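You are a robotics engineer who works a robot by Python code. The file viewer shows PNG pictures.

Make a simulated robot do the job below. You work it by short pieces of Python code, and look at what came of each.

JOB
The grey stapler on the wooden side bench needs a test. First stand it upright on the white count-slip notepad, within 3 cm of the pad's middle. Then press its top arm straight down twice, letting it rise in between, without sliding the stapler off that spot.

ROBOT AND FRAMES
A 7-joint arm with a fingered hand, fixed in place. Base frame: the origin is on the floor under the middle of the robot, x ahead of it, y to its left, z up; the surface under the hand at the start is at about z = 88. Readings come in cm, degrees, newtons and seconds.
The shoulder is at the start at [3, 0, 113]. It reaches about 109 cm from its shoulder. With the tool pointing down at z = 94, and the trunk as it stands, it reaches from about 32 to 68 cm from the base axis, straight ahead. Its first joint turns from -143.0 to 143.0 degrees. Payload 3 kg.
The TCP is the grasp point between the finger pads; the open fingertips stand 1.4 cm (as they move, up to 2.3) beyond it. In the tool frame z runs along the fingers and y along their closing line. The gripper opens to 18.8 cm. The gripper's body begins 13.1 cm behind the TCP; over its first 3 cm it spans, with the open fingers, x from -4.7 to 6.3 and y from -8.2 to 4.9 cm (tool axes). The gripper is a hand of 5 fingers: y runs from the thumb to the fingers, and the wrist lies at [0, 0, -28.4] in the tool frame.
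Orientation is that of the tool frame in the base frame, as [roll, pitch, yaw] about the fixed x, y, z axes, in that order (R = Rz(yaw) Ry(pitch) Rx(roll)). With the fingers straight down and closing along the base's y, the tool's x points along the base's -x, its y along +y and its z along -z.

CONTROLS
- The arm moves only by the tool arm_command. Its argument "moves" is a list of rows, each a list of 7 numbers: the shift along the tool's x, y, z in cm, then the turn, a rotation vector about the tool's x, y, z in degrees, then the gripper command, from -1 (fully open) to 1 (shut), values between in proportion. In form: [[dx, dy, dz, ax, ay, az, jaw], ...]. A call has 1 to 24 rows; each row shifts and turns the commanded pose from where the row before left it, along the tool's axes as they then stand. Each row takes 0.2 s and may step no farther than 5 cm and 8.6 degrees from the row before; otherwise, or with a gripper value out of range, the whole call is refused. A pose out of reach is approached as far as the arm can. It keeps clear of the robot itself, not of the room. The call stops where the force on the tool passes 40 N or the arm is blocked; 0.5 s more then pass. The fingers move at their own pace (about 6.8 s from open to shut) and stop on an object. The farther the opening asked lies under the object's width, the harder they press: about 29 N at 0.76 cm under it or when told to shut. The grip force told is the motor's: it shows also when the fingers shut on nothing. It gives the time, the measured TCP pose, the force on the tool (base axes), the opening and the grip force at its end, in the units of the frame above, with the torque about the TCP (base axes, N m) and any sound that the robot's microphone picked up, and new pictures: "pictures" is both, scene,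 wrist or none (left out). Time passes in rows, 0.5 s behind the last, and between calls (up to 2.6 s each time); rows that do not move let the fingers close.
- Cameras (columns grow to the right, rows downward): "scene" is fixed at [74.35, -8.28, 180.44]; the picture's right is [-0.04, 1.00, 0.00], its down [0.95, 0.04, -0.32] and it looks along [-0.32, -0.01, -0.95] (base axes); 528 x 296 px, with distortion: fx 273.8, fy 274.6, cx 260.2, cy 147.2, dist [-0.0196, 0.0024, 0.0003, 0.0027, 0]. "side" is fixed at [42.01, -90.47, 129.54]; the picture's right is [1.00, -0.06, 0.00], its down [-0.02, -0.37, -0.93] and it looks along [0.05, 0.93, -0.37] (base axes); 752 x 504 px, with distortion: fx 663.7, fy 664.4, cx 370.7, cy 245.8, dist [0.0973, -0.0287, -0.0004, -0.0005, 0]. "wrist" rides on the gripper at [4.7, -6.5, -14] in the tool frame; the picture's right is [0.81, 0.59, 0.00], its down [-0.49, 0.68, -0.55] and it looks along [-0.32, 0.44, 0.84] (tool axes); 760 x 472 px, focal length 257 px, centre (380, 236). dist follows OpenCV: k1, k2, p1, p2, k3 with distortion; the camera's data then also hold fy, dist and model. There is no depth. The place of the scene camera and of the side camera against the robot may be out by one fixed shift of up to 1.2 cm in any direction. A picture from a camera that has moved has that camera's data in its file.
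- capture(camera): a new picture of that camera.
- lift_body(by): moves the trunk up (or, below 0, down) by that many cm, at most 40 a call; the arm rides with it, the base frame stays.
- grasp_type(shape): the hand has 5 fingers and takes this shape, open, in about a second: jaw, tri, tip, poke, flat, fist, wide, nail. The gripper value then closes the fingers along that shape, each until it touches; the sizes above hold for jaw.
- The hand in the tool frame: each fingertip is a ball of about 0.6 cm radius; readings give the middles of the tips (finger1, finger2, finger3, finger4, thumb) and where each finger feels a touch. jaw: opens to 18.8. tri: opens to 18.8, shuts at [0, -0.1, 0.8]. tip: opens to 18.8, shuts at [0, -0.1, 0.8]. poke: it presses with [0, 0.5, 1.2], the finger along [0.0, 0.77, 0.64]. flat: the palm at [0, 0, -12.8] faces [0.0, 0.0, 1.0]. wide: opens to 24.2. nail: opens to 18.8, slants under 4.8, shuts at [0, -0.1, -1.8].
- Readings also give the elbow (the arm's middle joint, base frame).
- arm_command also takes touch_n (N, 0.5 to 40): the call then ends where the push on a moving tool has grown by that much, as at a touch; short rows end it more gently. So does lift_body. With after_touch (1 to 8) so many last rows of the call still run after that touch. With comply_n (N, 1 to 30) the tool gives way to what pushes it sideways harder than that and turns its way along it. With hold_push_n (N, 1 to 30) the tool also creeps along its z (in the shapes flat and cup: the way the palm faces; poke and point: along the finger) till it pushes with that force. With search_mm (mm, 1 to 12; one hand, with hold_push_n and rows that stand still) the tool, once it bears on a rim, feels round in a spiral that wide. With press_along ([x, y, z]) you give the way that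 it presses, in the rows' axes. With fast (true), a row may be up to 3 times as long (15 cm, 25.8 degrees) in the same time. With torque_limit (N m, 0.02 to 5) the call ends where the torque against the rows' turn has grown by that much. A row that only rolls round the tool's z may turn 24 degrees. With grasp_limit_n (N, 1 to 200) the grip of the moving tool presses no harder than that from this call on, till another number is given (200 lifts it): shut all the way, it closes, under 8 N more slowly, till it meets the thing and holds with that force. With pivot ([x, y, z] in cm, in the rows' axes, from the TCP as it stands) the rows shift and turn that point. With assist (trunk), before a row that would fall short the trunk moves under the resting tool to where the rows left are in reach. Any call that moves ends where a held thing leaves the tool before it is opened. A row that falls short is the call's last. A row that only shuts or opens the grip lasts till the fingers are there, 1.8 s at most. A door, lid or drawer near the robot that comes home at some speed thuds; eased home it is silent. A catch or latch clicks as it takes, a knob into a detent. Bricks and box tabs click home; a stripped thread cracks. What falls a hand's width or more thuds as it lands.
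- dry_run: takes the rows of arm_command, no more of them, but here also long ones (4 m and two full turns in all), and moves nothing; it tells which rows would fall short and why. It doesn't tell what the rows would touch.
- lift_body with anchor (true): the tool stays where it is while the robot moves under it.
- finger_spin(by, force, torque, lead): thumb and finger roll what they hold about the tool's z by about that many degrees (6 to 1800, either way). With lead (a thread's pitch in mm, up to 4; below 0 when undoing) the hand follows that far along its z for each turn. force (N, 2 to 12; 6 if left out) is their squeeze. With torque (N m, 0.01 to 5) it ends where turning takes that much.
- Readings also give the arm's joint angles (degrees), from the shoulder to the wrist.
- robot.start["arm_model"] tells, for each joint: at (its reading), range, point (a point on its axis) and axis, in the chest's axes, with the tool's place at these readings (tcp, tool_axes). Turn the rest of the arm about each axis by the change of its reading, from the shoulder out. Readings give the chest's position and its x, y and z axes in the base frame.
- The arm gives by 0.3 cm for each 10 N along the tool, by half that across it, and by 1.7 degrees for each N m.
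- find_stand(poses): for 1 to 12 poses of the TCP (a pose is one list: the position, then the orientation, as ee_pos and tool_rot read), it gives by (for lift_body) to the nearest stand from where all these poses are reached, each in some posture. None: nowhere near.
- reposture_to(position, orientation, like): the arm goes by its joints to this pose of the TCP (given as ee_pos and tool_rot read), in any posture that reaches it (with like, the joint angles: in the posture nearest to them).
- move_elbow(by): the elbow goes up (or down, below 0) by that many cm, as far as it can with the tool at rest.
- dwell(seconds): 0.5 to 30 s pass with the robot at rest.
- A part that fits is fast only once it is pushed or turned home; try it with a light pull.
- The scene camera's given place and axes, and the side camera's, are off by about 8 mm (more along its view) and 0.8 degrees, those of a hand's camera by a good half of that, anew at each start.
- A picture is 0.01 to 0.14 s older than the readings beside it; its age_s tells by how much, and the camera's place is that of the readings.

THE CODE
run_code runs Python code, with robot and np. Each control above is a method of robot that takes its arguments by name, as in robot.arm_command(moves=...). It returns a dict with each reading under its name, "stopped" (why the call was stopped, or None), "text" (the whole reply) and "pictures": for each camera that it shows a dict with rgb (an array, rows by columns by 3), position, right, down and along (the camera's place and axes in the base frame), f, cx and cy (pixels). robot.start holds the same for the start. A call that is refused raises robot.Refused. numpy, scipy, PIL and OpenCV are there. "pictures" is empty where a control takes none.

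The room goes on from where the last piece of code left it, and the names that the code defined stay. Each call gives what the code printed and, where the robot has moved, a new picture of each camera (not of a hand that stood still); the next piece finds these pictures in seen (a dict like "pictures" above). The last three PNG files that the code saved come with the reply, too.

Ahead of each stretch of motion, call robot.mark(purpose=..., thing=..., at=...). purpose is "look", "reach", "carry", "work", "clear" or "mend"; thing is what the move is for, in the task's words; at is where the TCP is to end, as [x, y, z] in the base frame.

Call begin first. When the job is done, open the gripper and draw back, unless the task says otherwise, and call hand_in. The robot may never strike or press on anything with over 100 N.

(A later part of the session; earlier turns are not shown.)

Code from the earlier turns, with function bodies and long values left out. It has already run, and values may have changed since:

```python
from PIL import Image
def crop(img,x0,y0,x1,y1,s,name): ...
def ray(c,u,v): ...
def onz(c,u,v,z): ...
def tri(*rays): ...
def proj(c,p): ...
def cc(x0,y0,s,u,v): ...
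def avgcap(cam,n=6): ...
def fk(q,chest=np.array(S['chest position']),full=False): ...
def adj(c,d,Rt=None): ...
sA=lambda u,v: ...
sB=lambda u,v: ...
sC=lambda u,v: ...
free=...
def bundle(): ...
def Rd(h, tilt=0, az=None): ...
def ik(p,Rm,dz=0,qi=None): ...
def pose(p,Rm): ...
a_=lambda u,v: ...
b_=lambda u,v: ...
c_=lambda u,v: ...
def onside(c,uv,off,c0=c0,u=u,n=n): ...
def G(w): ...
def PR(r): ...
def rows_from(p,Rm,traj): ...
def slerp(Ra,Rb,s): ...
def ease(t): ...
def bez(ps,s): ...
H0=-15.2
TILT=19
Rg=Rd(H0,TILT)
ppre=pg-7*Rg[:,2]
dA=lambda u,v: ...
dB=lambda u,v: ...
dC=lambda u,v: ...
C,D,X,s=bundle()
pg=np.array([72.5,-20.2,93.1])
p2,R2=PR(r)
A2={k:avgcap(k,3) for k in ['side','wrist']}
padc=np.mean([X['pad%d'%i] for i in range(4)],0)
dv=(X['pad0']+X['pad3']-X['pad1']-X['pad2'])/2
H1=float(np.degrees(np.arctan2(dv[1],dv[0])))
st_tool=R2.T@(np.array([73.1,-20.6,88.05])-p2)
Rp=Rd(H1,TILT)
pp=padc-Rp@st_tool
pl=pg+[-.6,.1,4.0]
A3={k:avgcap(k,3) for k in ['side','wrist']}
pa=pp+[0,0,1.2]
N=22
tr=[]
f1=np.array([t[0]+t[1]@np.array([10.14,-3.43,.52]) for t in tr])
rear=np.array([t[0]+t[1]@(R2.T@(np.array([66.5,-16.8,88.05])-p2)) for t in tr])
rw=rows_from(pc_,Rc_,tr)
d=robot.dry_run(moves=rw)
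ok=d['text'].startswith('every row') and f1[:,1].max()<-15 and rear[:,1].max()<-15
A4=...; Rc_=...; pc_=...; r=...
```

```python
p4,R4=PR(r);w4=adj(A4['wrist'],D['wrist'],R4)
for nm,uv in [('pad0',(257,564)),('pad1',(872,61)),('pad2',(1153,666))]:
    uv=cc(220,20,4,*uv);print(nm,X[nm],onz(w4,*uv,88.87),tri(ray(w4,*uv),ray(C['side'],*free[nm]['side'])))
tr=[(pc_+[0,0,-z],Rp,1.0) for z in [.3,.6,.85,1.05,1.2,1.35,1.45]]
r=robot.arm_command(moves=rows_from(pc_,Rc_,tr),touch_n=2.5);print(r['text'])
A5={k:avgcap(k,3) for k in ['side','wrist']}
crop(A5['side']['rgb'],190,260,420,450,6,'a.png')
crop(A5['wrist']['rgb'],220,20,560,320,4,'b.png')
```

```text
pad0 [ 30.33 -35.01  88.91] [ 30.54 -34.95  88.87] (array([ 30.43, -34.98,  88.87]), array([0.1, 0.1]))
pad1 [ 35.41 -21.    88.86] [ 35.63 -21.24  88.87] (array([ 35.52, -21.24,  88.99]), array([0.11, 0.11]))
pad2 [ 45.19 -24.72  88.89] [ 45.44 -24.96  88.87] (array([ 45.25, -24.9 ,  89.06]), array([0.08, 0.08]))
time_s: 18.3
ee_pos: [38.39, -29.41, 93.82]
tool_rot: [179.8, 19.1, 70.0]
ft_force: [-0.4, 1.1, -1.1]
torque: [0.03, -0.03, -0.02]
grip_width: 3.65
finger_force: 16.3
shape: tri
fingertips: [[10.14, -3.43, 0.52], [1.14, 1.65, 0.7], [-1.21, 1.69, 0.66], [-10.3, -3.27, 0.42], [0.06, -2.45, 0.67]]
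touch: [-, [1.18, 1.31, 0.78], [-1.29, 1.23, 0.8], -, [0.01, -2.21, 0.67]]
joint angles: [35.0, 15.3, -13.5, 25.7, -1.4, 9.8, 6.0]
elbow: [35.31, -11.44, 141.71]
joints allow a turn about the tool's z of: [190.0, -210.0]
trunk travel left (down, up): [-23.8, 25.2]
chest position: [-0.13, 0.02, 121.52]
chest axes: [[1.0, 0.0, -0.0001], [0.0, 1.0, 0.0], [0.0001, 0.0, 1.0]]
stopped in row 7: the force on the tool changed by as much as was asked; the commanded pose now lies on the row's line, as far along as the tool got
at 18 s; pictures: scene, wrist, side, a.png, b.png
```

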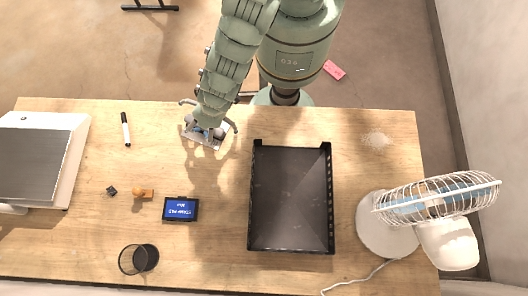

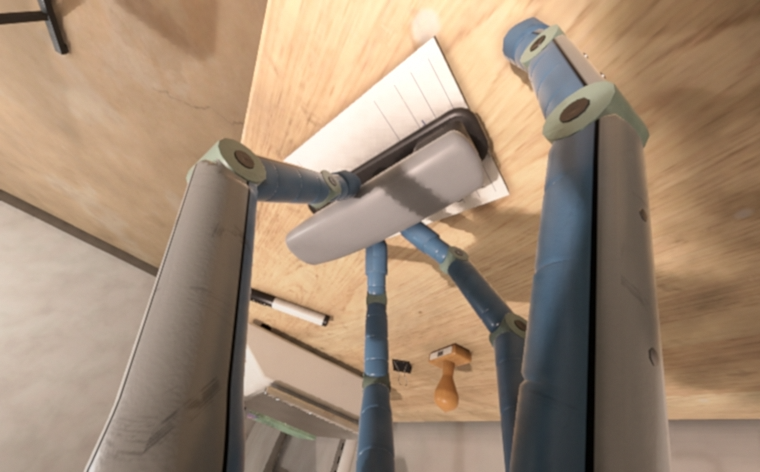

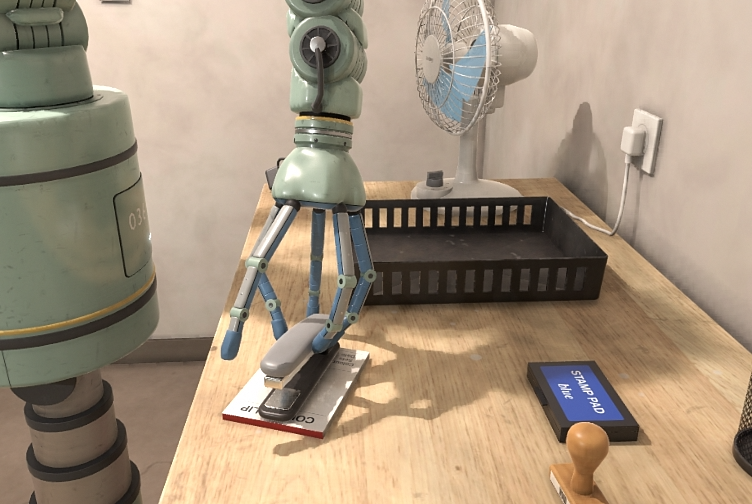

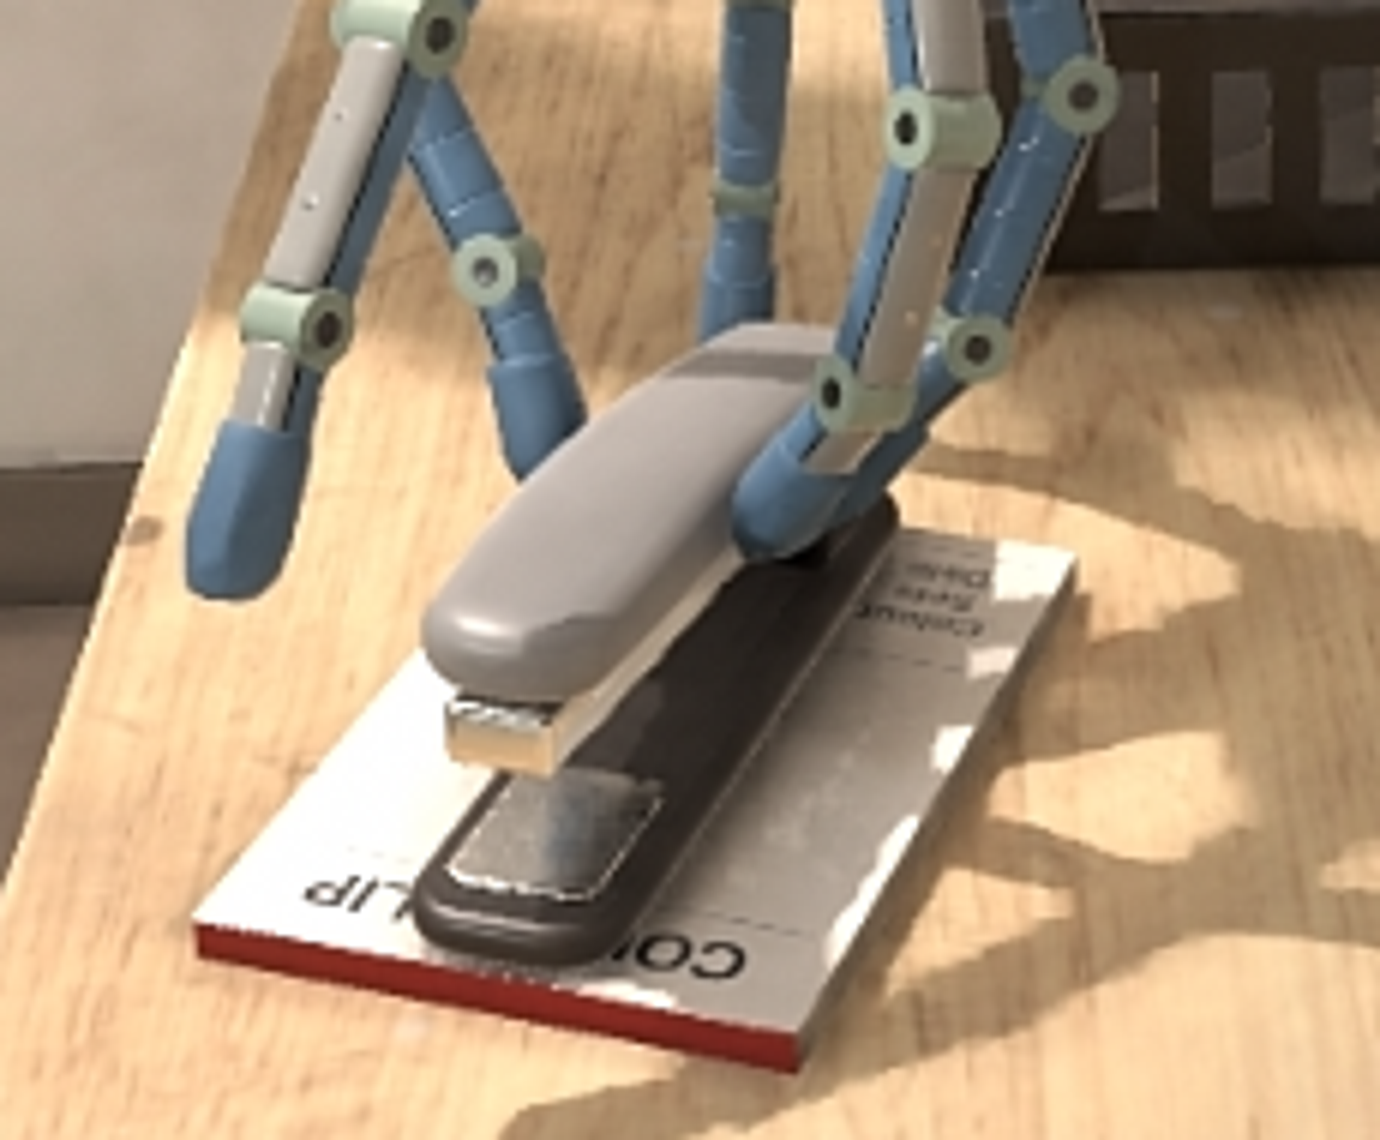

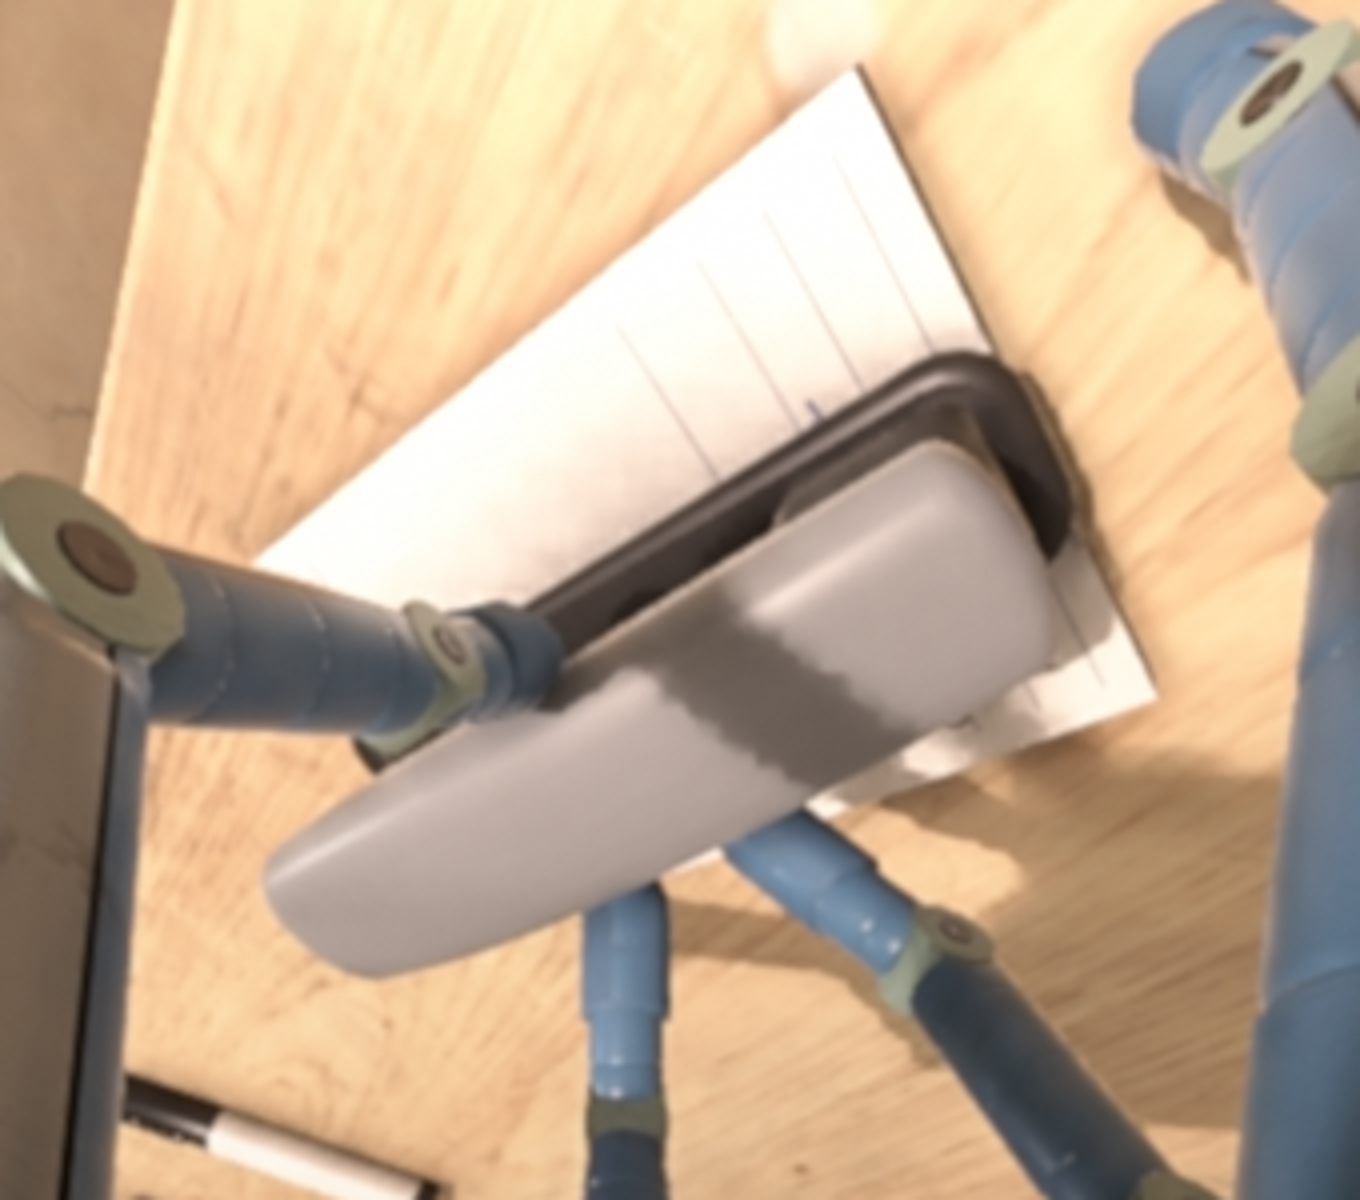

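```python
p5,R5=PR(r)
stc=p5+R5@st_tool;u1=np.array([np.cos(np.radians(H1)),np.sin(np.radians(H1)),0]);n1=np.array([-u1[1],u1[0],0]);print(stc)
pc_=np.array([pp[0]+.05,pp[1]-.04,p5[2]]);Rc_=Rp.copy()
Rv=Rd(H1,0)
ph=stc+5.2*u1;ph[2]=97.6
up=pc_+[0,0,3.2]
tr=[(pc_,Rp,G(5.4))]
N=15
for i in range(1,N+1):
    s_=1-(1-ease(i/N))**1.8
    p_=bez([pc_,pc_+[0,0,4.2],ph+[0,0,1.6]-1.5*u1,ph],s_)
    tr.append((p_,Rd(H1,TILT*(1-ease((i-2)/(N-3)))),G(5.4) if i<=5 else 1.0))
print(np.array([np.r_[t[0],t[2]] for t in tr]))
rw=rows_from(pc_,Rc_,tr)
d=robot.dry_run(moves=rw+[[0,0,5,0,0,0,1]]);print(d['text'])
if d['text'].startswith('every row') and tr[5][0][2]>96.5:
    robot.mark(purpose="clear",thing="grey stapler",at=[float(a) for a in pc_])
    r=robot.arm_command(moves=rw[:1]);print(r['text'])
    if r['grip_width']>4.9:
        robot.mark(purpose="reach",thing="stapler's top arm",at=[float(a) for a in ph])
        r=robot.arm_command(moves=rw[1:]);print(r['text']);pc_,Rc_=ph.copy(),Rv.copy()
    A6={k:avgcap(k,3) for k in ['scene','side','wrist']}
    crop(A6['side']['rgb'],190,260,420,450,6,'a.png')
    crop(A6['wrist']['rgb'],260,20,600,320,4,'b.png')
```

```text
[ 37.9  -29.91  88.76]
[[ 38.32 -29.36  93.82   0.43]
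 [ 38.32 -29.36  94.1    0.43]
 [ 38.29 -29.44  94.83   0.43]
 [ 38.18 -29.71  95.79   0.43]
 [ 37.96 -30.23  96.74   0.43]
 [ 37.65 -30.98  97.52   0.43]
 [ 37.29 -31.85  98.03   1.  ]
 [ 36.94 -32.7   98.26   1.  ]
 [ 36.65 -33.44  98.27   1.  ]
 [ 36.43 -33.99  98.14   1.  ]
 [ 36.29 -34.37  97.96   1.  ]
 [ 36.2  -34.6   97.79   1.  ]
 [ 36.15 -34.72  97.68   1.  ]
 [ 36.13 -34.78  97.62   1.  ]
 [ 36.13 -34.79  97.6    1.  ]
 [ 36.12 -34.8   97.6    1.  ]]
every row is in reach
fingertips at the last pose, as now bent (base frame): [[36.5, -24.0, 92.1], [38.1, -34.2, 91.9], [37.3, -36.5, 91.9], [29.5, -43.3, 92.1], [33.8, -33.9, 91.9]]
time_s: 19.9
ee_pos: [38.36, -29.39, 93.82]
tool_rot: [179.8, 19.1, 70.0]
ft_force: [0.3, -0.3, 0.2]
mean force: [0.37, 0.0, -0.2]
torque: [-0.01, 0.02, -0.03]
grip_width: 5.45
finger_force: 0.2
shape: tri
fingertips: [[13.74, -4.58, -1.82], [2.01, 2.77, 0.7], [-2.02, 2.7, 0.81], [-13.75, -4.42, -1.79], [-0.01, -3.32, 0.64]]
joint angles: [35.0, 15.3, -13.5, 25.8, -1.4, 9.7, 6.0]
elbow: [35.1, -11.73, 141.59]
joints allow a turn about the tool's z of: [190.0, -210.0]
trunk travel left (down, up): [-23.8, 25.2]
chest position: [-0.14, 0.02, 121.52]
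chest axes: [[1.0, 0.0, 0.0], [0.0, 1.0, 0.0], [0.0, 0.0, 1.0]]
time_s: 23.4
ee_pos: [36.08, -34.77, 97.47]
tool_rot: [-179.9, 0.1, 69.9]
ft_force: [0.5, -0.9, 0.2]
torque: [-0.02, 0.02, -0.01]
grip_width: 0.0
finger_force: 3.5
shape: tri
fingertips: [[12.82, -4.21, -0.82], [0.39, 0.58, 0.95], [-0.44, 0.6, 0.95], [-13.27, -4.27, -1.34], [-0.01, -0.22, 0.57]]
joint angles: [41.4, 15.2, 5.3, 22.1, -10.6, 15.3, -21.5]
elbow: [26.47, -26.05, 145.14]
joints allow a turn about the tool's z of: [210.0, -160.0]
trunk travel left (down, up): [-23.8, 25.2]
chest position: [-0.14, 0.02, 121.52]
chest axes: [[1.0, 0.0, 0.0], [0.0, 1.0, 0.0], [0.0, 0.0, 1.0]]
at 23 s; pictures: scene, wrist, side, a.png, b.png
```

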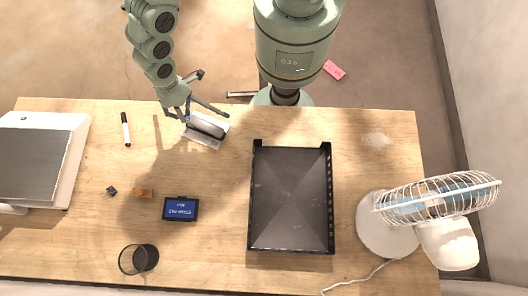

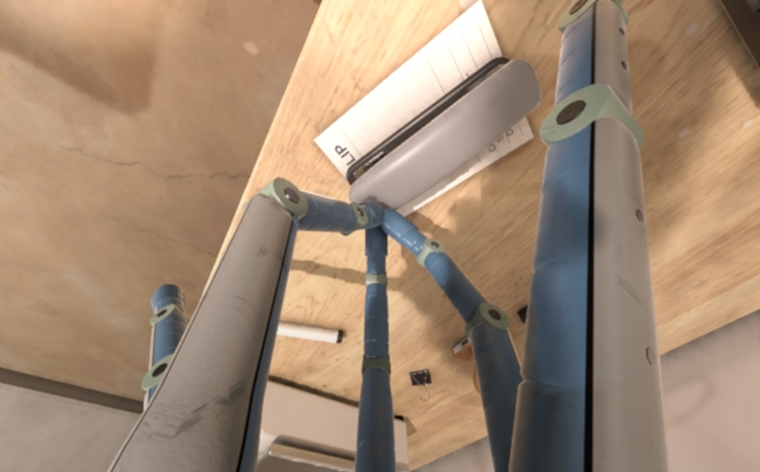

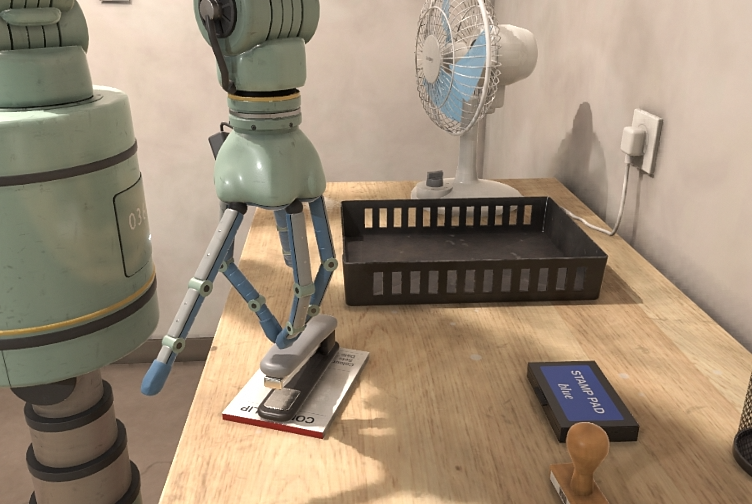

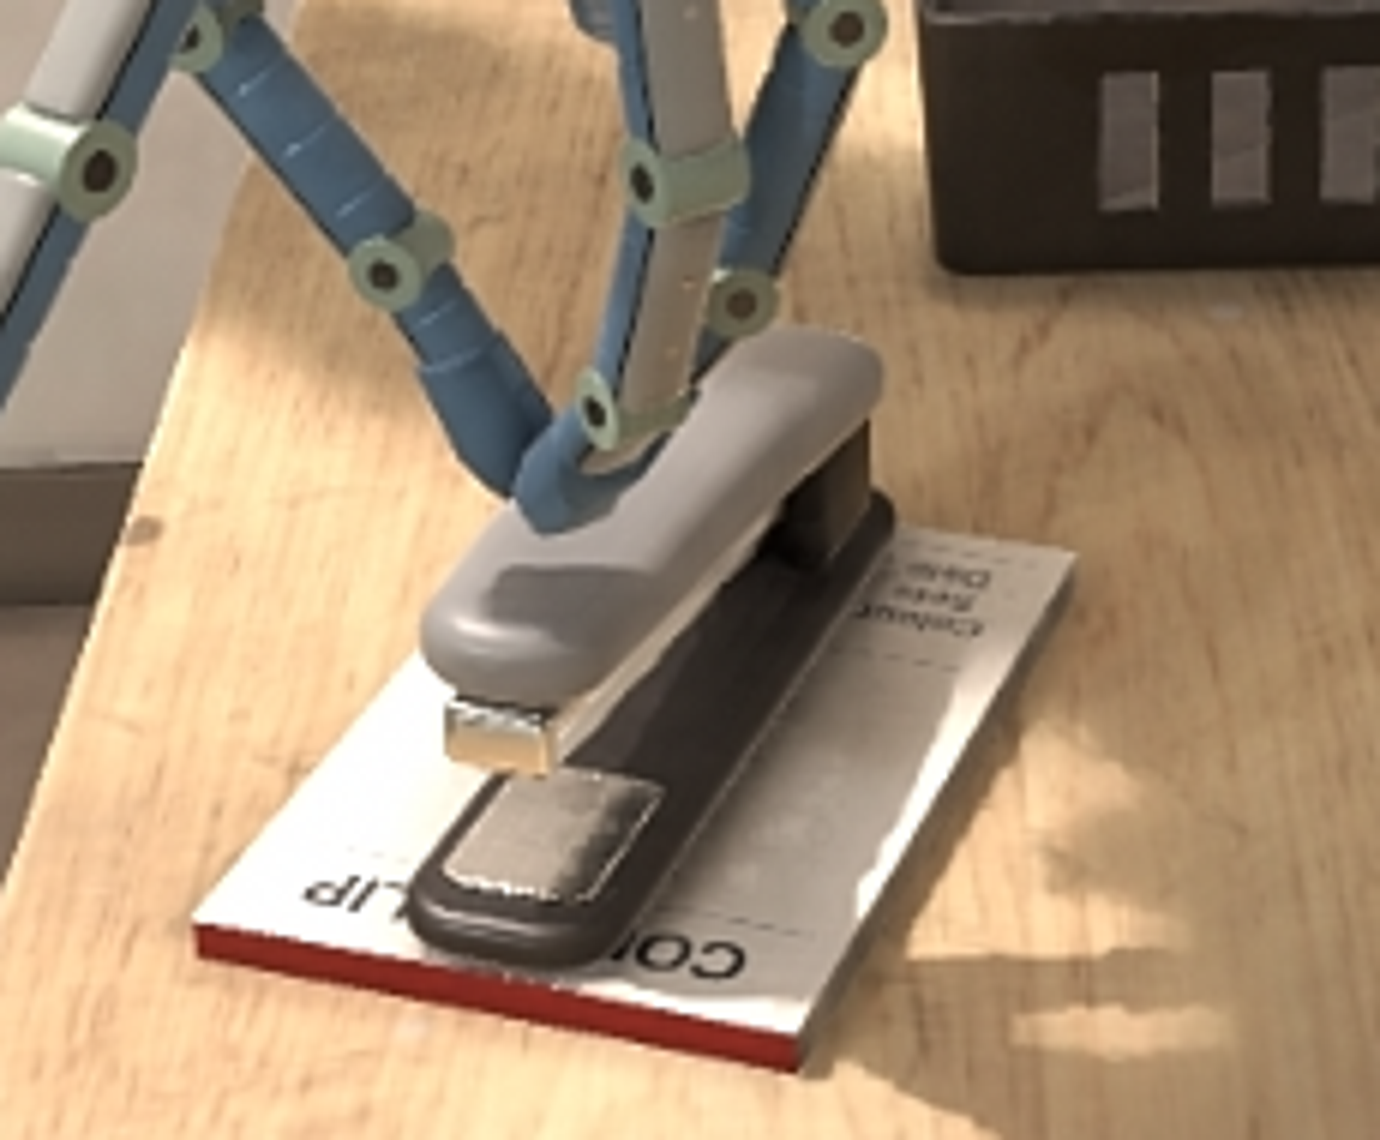

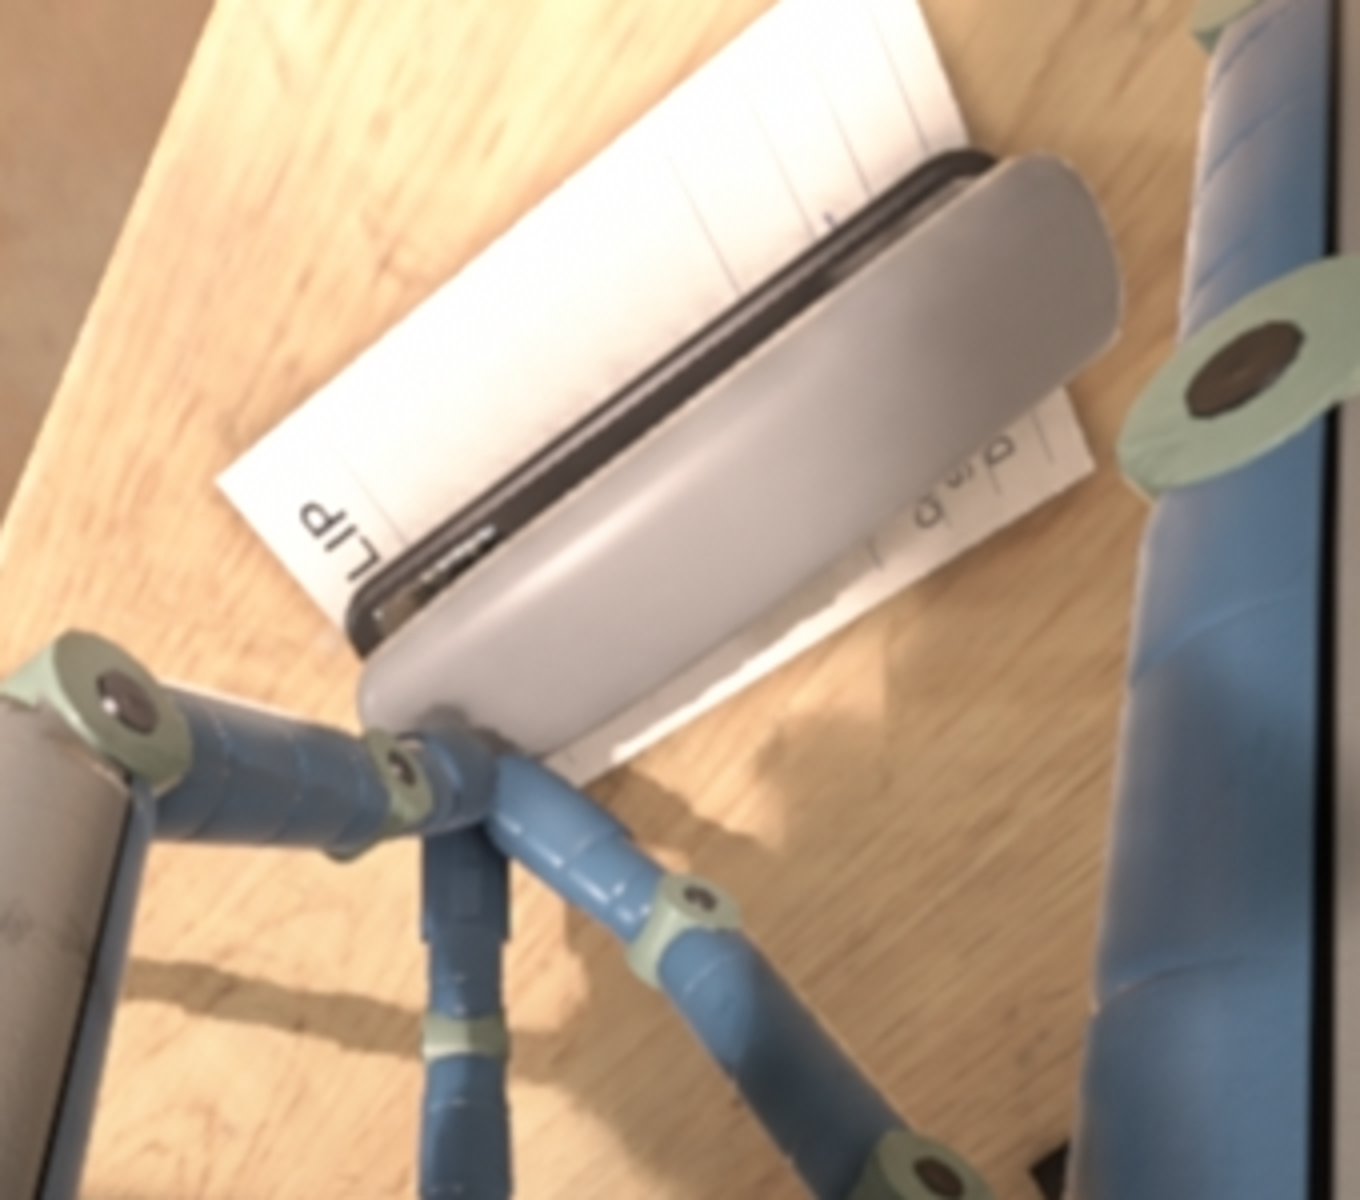

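```python
base=stc+5.2*u1-0.35*n1
def at(z):
    p=base+u1*0.14*np.clip(96.35-z,0,2.4);p[2]=z;return p
zs=[97.2,96.75,96.35,95.95,95.55,95.15,94.75,94.4,94.15,94.0]
tr=[(at(z)+(0.17*n1 if i==0 else 0),Rv,1.0) for i,z in enumerate(zs)]
tr+=[tr[-1]]*2
robot.mark(purpose="work",thing="stapler's top arm",at=[float(a) for a in at(94.0)])
r=robot.arm_command(moves=rows_from(pc_,Rc_,tr),touch_n=32,grasp_limit_n=200);print(r['text']);pc_=tr[-1][0].copy()
A7={k:avgcap(k,3) for k in ['side','wrist']}
crop(A7['side']['rgb'],190,260,420,450,6,'a.png')
crop(A7['wrist']['rgb'],260,20,600,320,4,'b.png')
```

```text
time_s: 26.0
ee_pos: [35.61, -34.94, 94.42]
tool_rot: [180.0, 0.1, 69.9]
ft_force: [0.3, 0.0, 11.1]
mean force: [0.39, 0.41, 10.83]
torque: [0.03, -0.09, 0.01]
grip_width: 0.0
finger_force: 3.1
shape: tri
fingertips: [[12.19, -3.95, -0.53], [0.39, 0.59, 0.71], [-0.42, 0.58, 0.76], [-12.06, -3.91, -0.54], [0.05, -0.36, 0.67]]
touch: [-, [0.36, 0.37, 1.1], [-0.09, 0.6, 1.08], -, -]
joint angles: [41.9, 16.4, 5.5, 22.4, -11.1, 13.6, -21.8]
elbow: [26.77, -27.02, 142.73]
joints allow a turn about the tool's z of: [210.0, -160.0]
trunk travel left (down, up): [-23.8, 25.2]
chest position: [-0.17, 0.05, 121.53]
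chest axes: [[1.0, 0.0, 0.0003], [0.0, 1.0, -0.0003], [-0.0003, 0.0003, 1.0]]
heard: thud
at 26 s; pictures: scene, wrist, side, a.png, b.png
```

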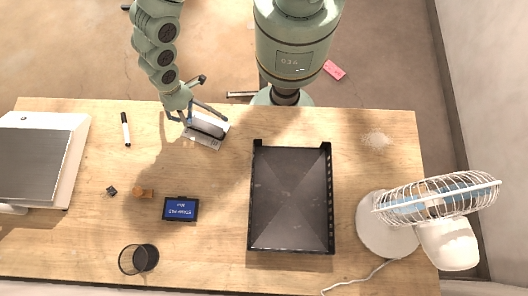

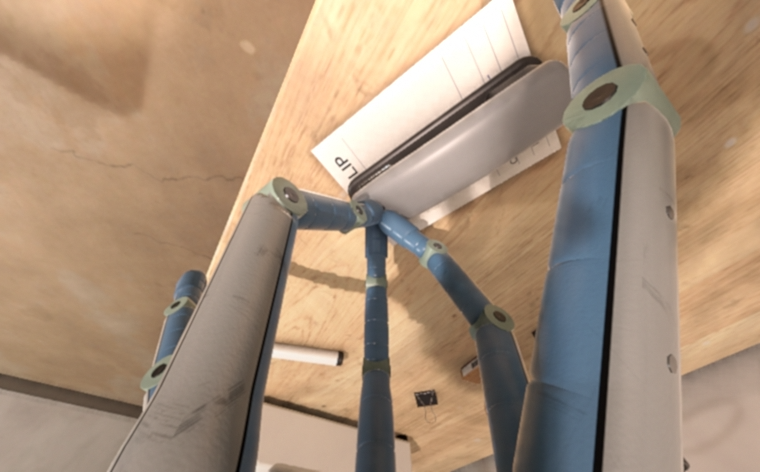

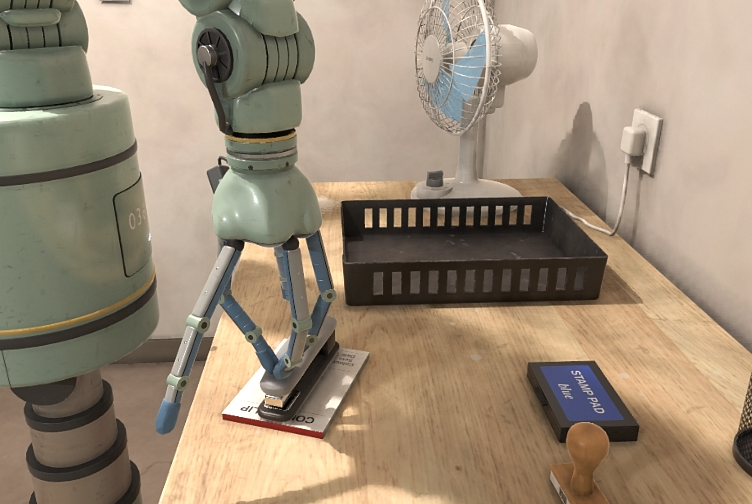

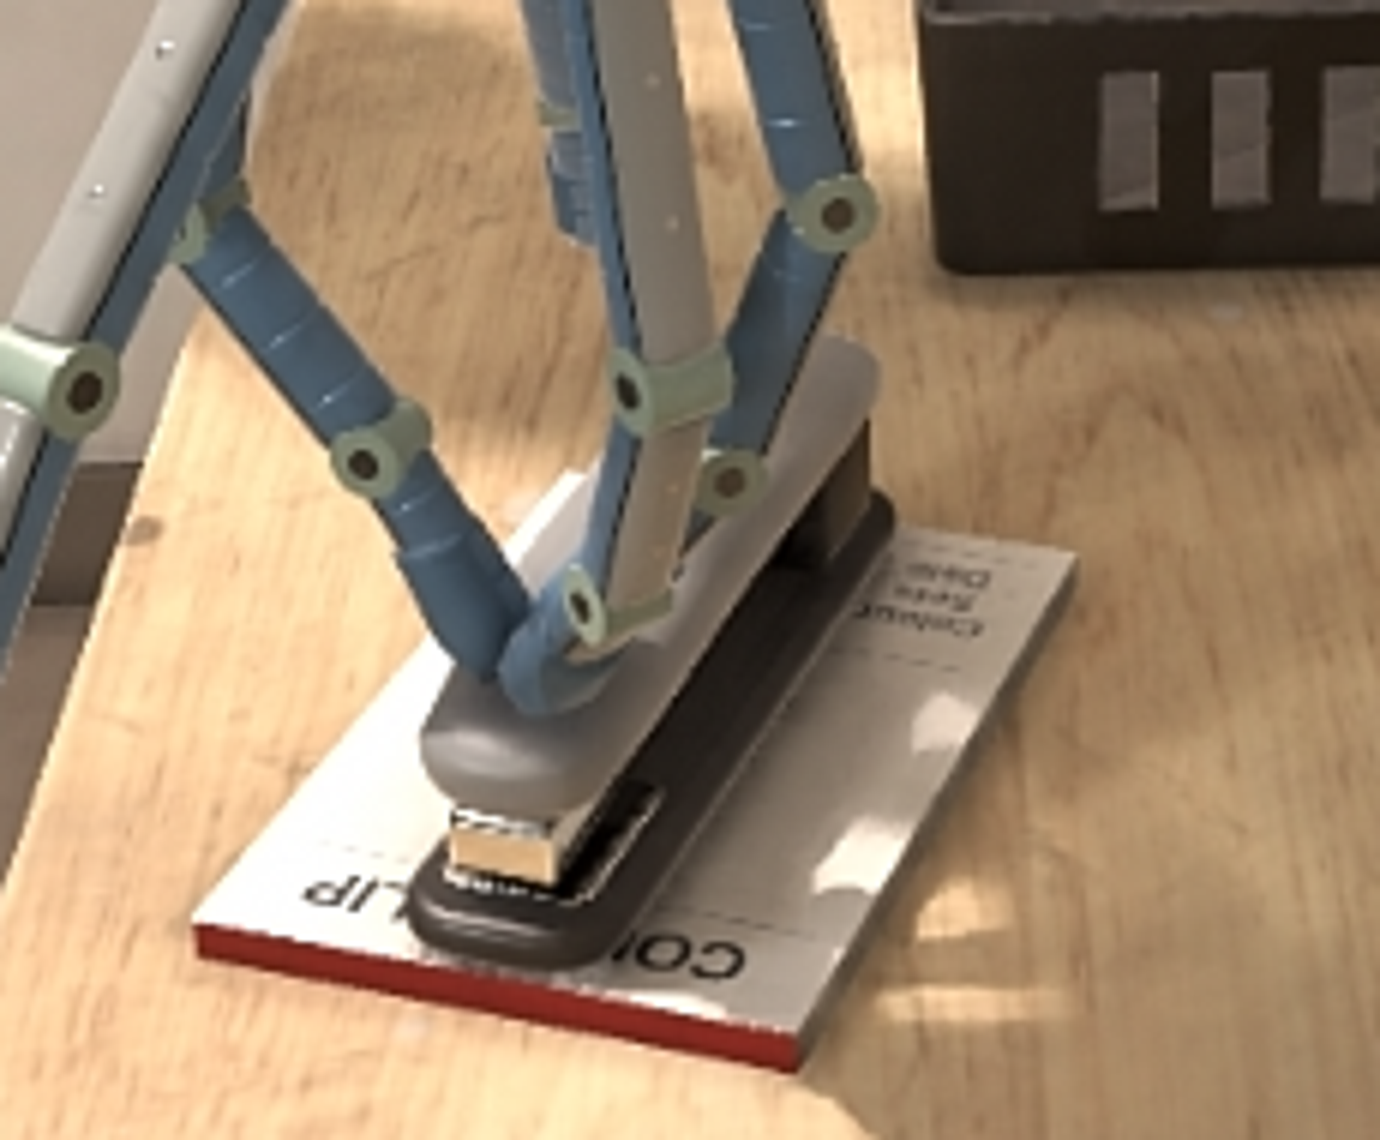

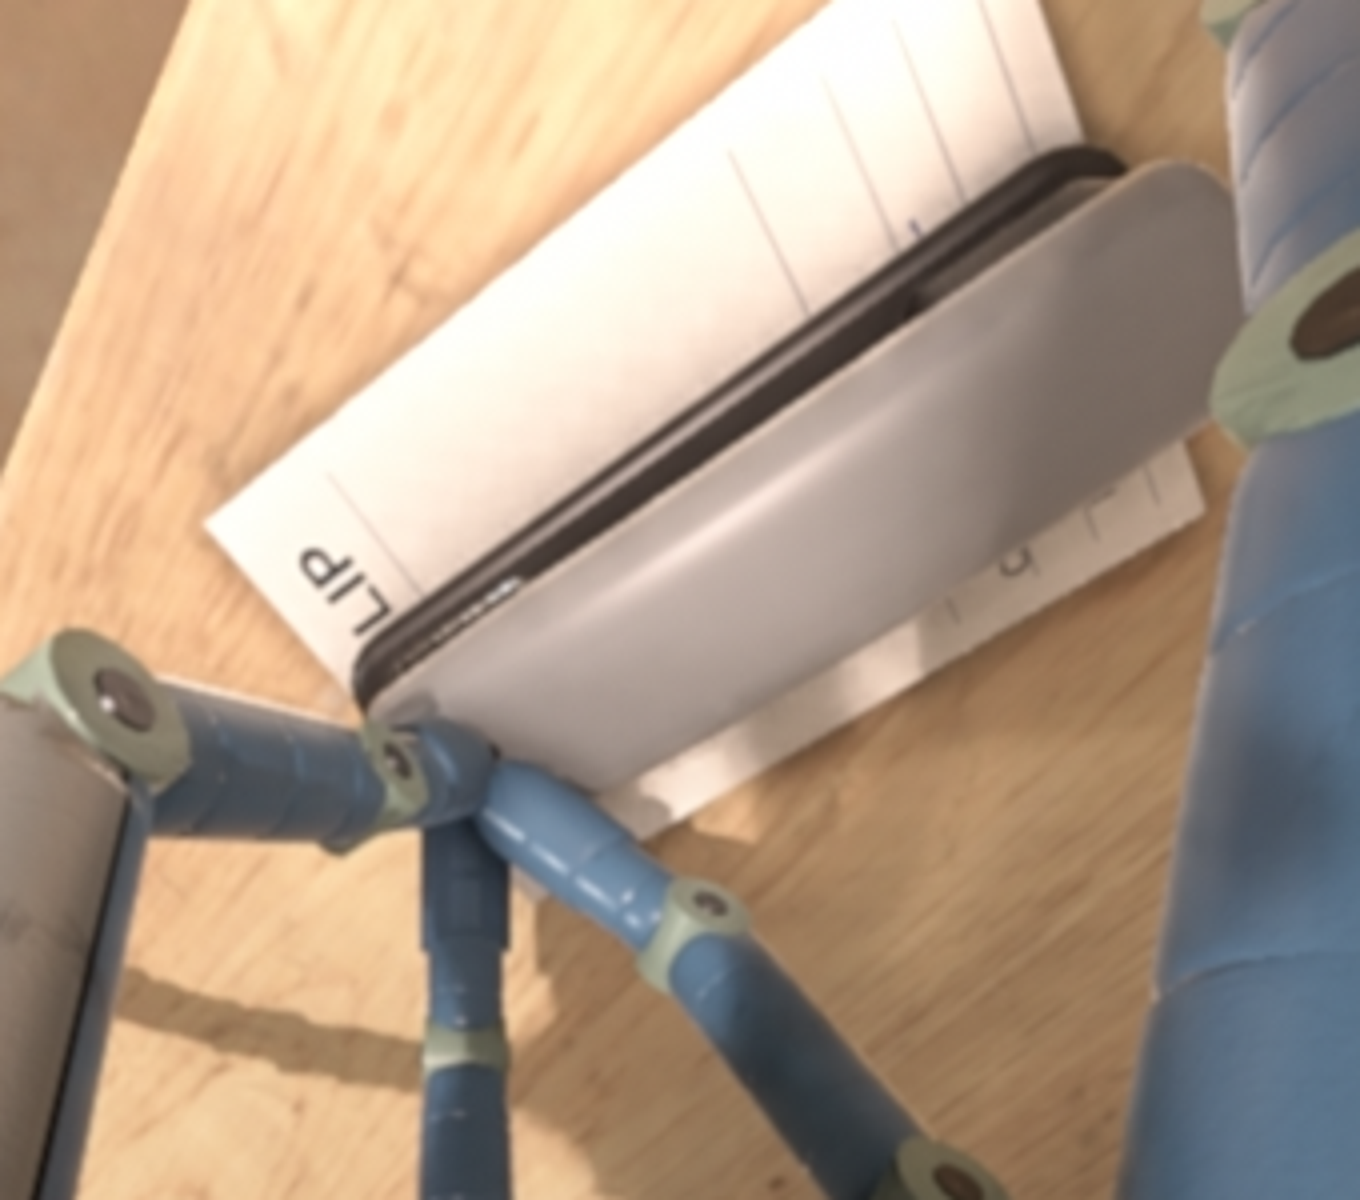

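```python
tr=[(at(z),Rv,1.0) for z in [93.8,93.6,93.45,93.45,93.45]]
robot.mark(purpose="work",thing="stapler's top arm",at=[float(a) for a in at(94.0)])
r=robot.arm_command(moves=rows_from(pc_,Rc_,tr));print(r['text']);pc_=tr[-1][0].copy()
A8={k:avgcap(k,3) for k in ['side','wrist']}
def strip(As,name):
    Image.fromarray(np.hstack([a['side']['rgb'][340:440,240:320] for a in As])).resize((80*6*len(As),600),Image.BICUBIC).save(name)
strip([A6,A7,A8],'a.png')
```

```text
time_s: 27.5
ee_pos: [35.62, -35.15, 94.4]
tool_rot: [179.4, -0.1, 70.0]
ft_force: [-0.4, -0.5, 23.1]
mean force: [0.15, -1.24, 21.19]
torque: [-0.02, -0.07, 0.05]
grip_width: 0.0
finger_force: 0.1
shape: tri
fingertips: [[13.74, -4.57, -1.82], [0.39, 0.59, 0.71], [-0.42, 0.51, 0.67], [-13.84, -4.5, -1.8], [0.04, -0.16, 0.7]]
touch: [-, [0.41, 0.33, 1.08], [-0.11, 0.59, 1.27], -, [0.22, -0.2, 1.09]]
joint angles: [42.0, 16.4, 5.9, 22.4, -11.2, 13.5, -22.4]
elbow: [26.56, -27.14, 142.72]
joints allow a turn about the tool's z of: [210.0, -160.0]
trunk travel left (down, up): [-23.8, 25.2]
chest position: [-0.14, 0.12, 121.47]
chest axes: [[1.0, 0.0, 0.0007], [0.0, 1.0, -0.0006], [-0.0007, 0.0006, 1.0]]
at 28 s; pictures: scene, wrist, side, a.png
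```

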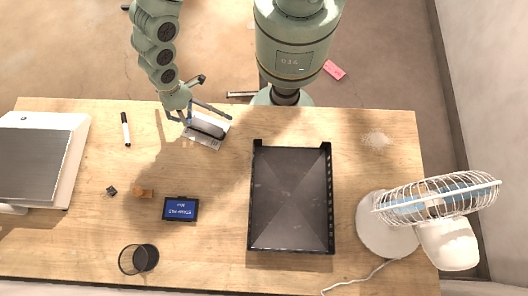

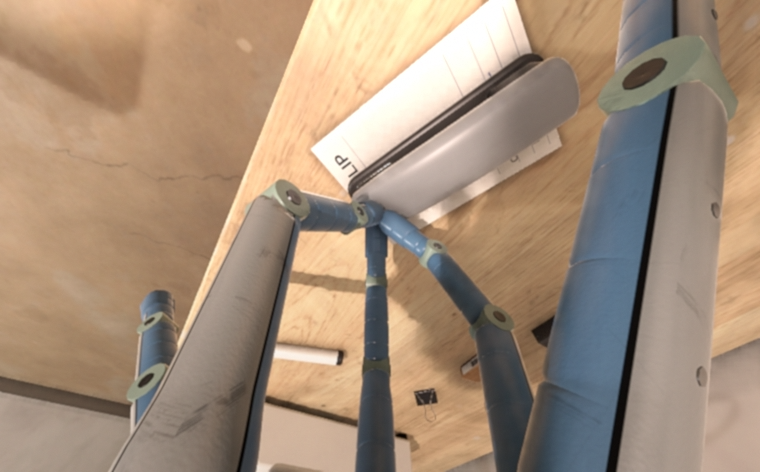

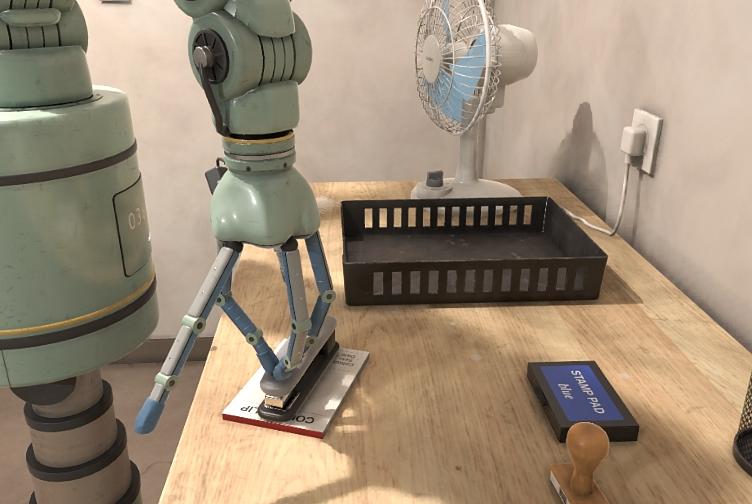

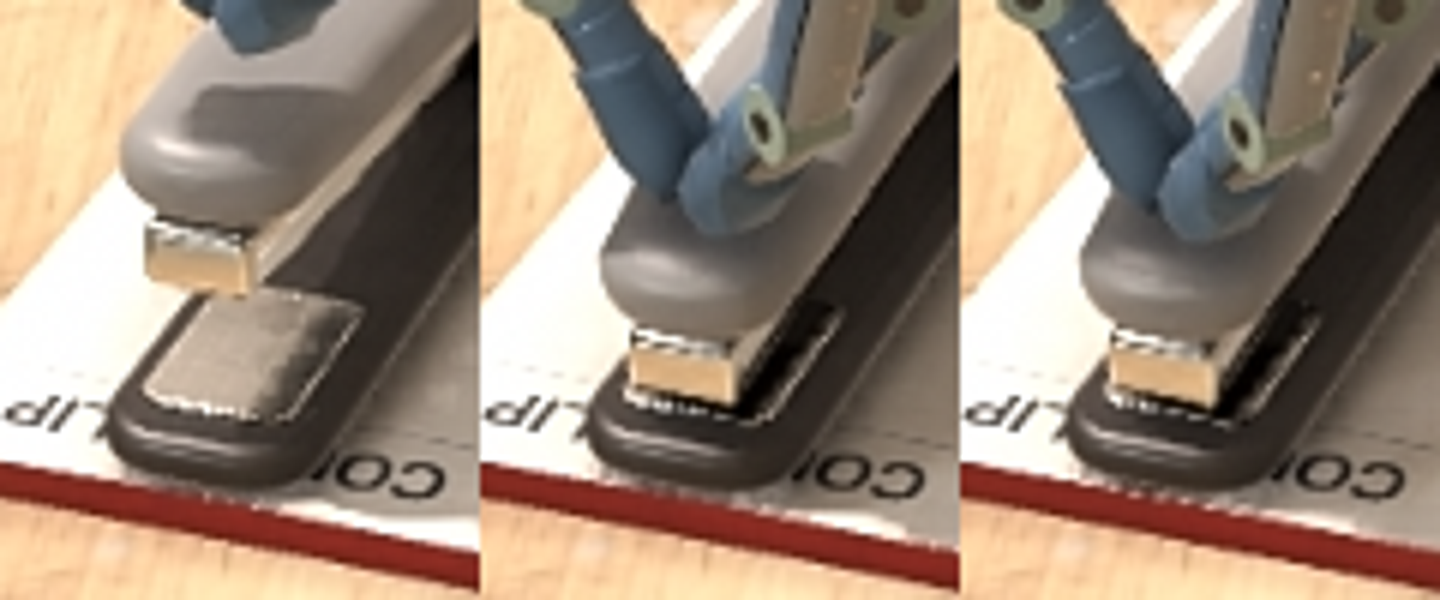

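```python
tr=[(at(z),Rv,1.0) for z in [93.8,94.4,95.1,95.8,96.4,96.9,97.15]]
robot.mark(purpose="work",thing="stapler's top arm",at=[float(a) for a in tr[-1][0]])
r=robot.arm_command(moves=rows_from(pc_,Rc_,tr));print(r['text']);pc_=tr[-1][0].copy()
A9={k:avgcap(k,3) for k in ['side','wrist']}
strip([A6,A8,A9],'a.png')
```

```text
time_s: 29.5
ee_pos: [35.78, -34.57, 97.15]
tool_rot: [179.7, -0.3, 70.0]
ft_force: [-0.8, 0.0, -0.2]
torque: [0.0, 0.02, 0.03]
grip_width: 0.0
finger_force: 2.2
shape: tri
fingertips: [[10.51, -3.41, 0.45], [0.52, 0.66, 0.8], [-0.46, 0.64, 0.85], [-10.49, -3.37, 0.46], [-0.09, -0.27, 0.62]]
joint angles: [41.7, 15.2, 5.7, 22.4, -11.1, 14.9, -21.9]
elbow: [26.21, -26.45, 144.9]
joints allow a turn about the tool's z of: [210.0, -160.0]
trunk travel left (down, up): [-23.8, 25.2]
chest position: [-0.02, 0.0, 121.53]
chest axes: [[1.0, 0.0, 0.0], [0.0, 1.0, 0.0], [0.0, 0.0, 1.0]]
at 29 s; pictures: scene, wrist, side, a.png
```

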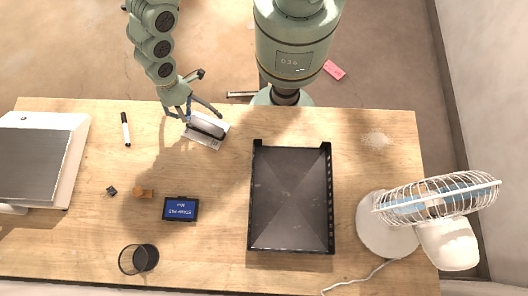

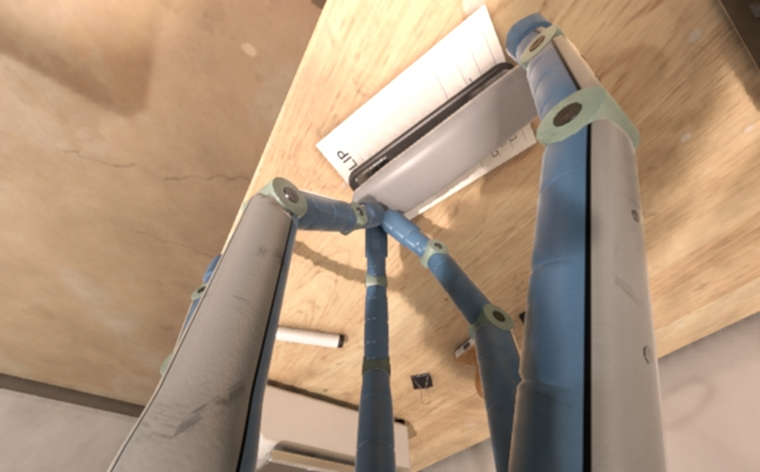

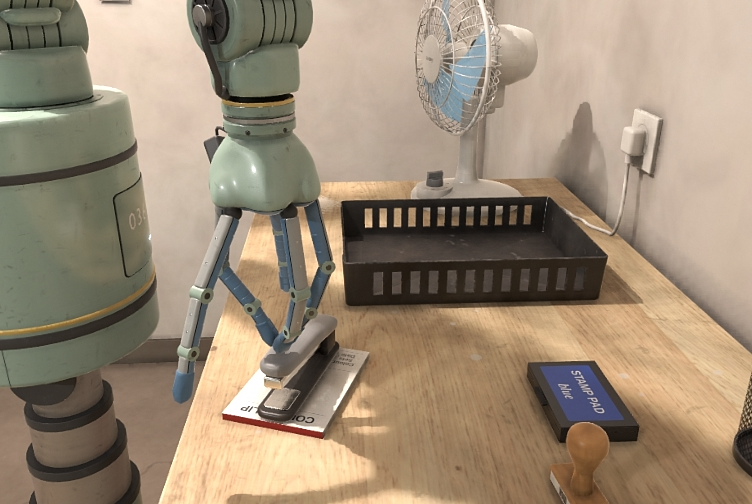

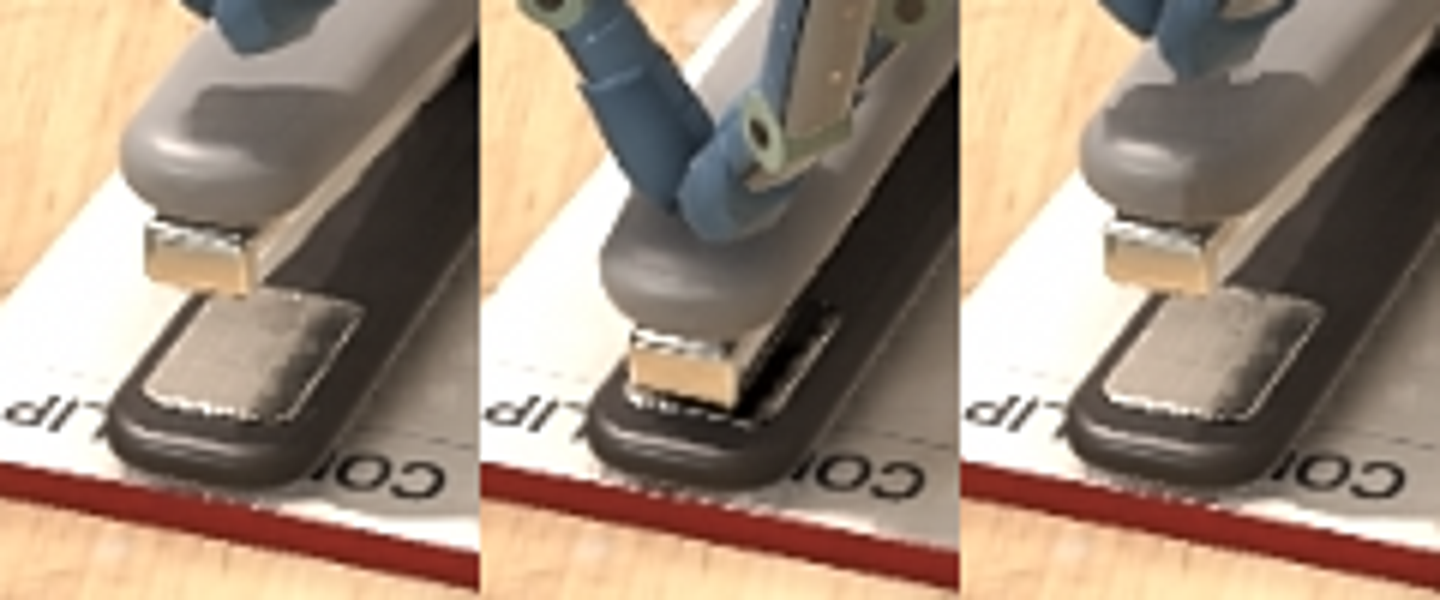

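```python
tr=[(at(z),Rv,1.0) for z in [96.8,96.35,95.9,95.45,95.0,94.6,94.25,93.95,93.7,93.5,93.45,93.45]]
robot.mark(purpose="work",thing="stapler's top arm",at=[float(a) for a in at(94.3)])
r=robot.arm_command(moves=rows_from(pc_,Rc_,tr));print(r['text']);pc_=tr[-1][0].copy()
A10={k:avgcap(k,3) for k in ['side','wrist']}
strip([A8,A9,A10],'a.png')
```

```text
time_s: 32.0
ee_pos: [35.78, -35.02, 94.23]
tool_rot: [179.3, -0.2, 70.0]
ft_force: [1.2, -0.1, 20.4]
torque: [0.02, -0.15, 0.02]
grip_width: 0.11
finger_force: 2.8
shape: tri
fingertips: [[12.15, -3.86, -0.36], [0.43, 0.54, 0.64], [-0.37, 0.54, 0.84], [-12.07, -3.94, -0.53], [-0.09, -0.27, 0.62]]
touch: [-, [0.48, 0.34, 1.08], [-0.09, 0.63, 1.21], -, -]
joint angles: [41.8, 16.5, 6.1, 22.4, -11.3, 13.5, -22.4]
elbow: [26.66, -26.9, 142.57]
joints allow a turn about the tool's z of: [210.0, -160.0]
trunk travel left (down, up): [-23.8, 25.2]
chest position: [-0.1, 0.11, 121.57]
chest axes: [[1.0, 0.0, 0.0005], [0.0, 1.0, -0.0006], [-0.0005, 0.0006, 1.0]]
heard: thud
at 32 s; pictures: scene, wrist, side, a.png
```

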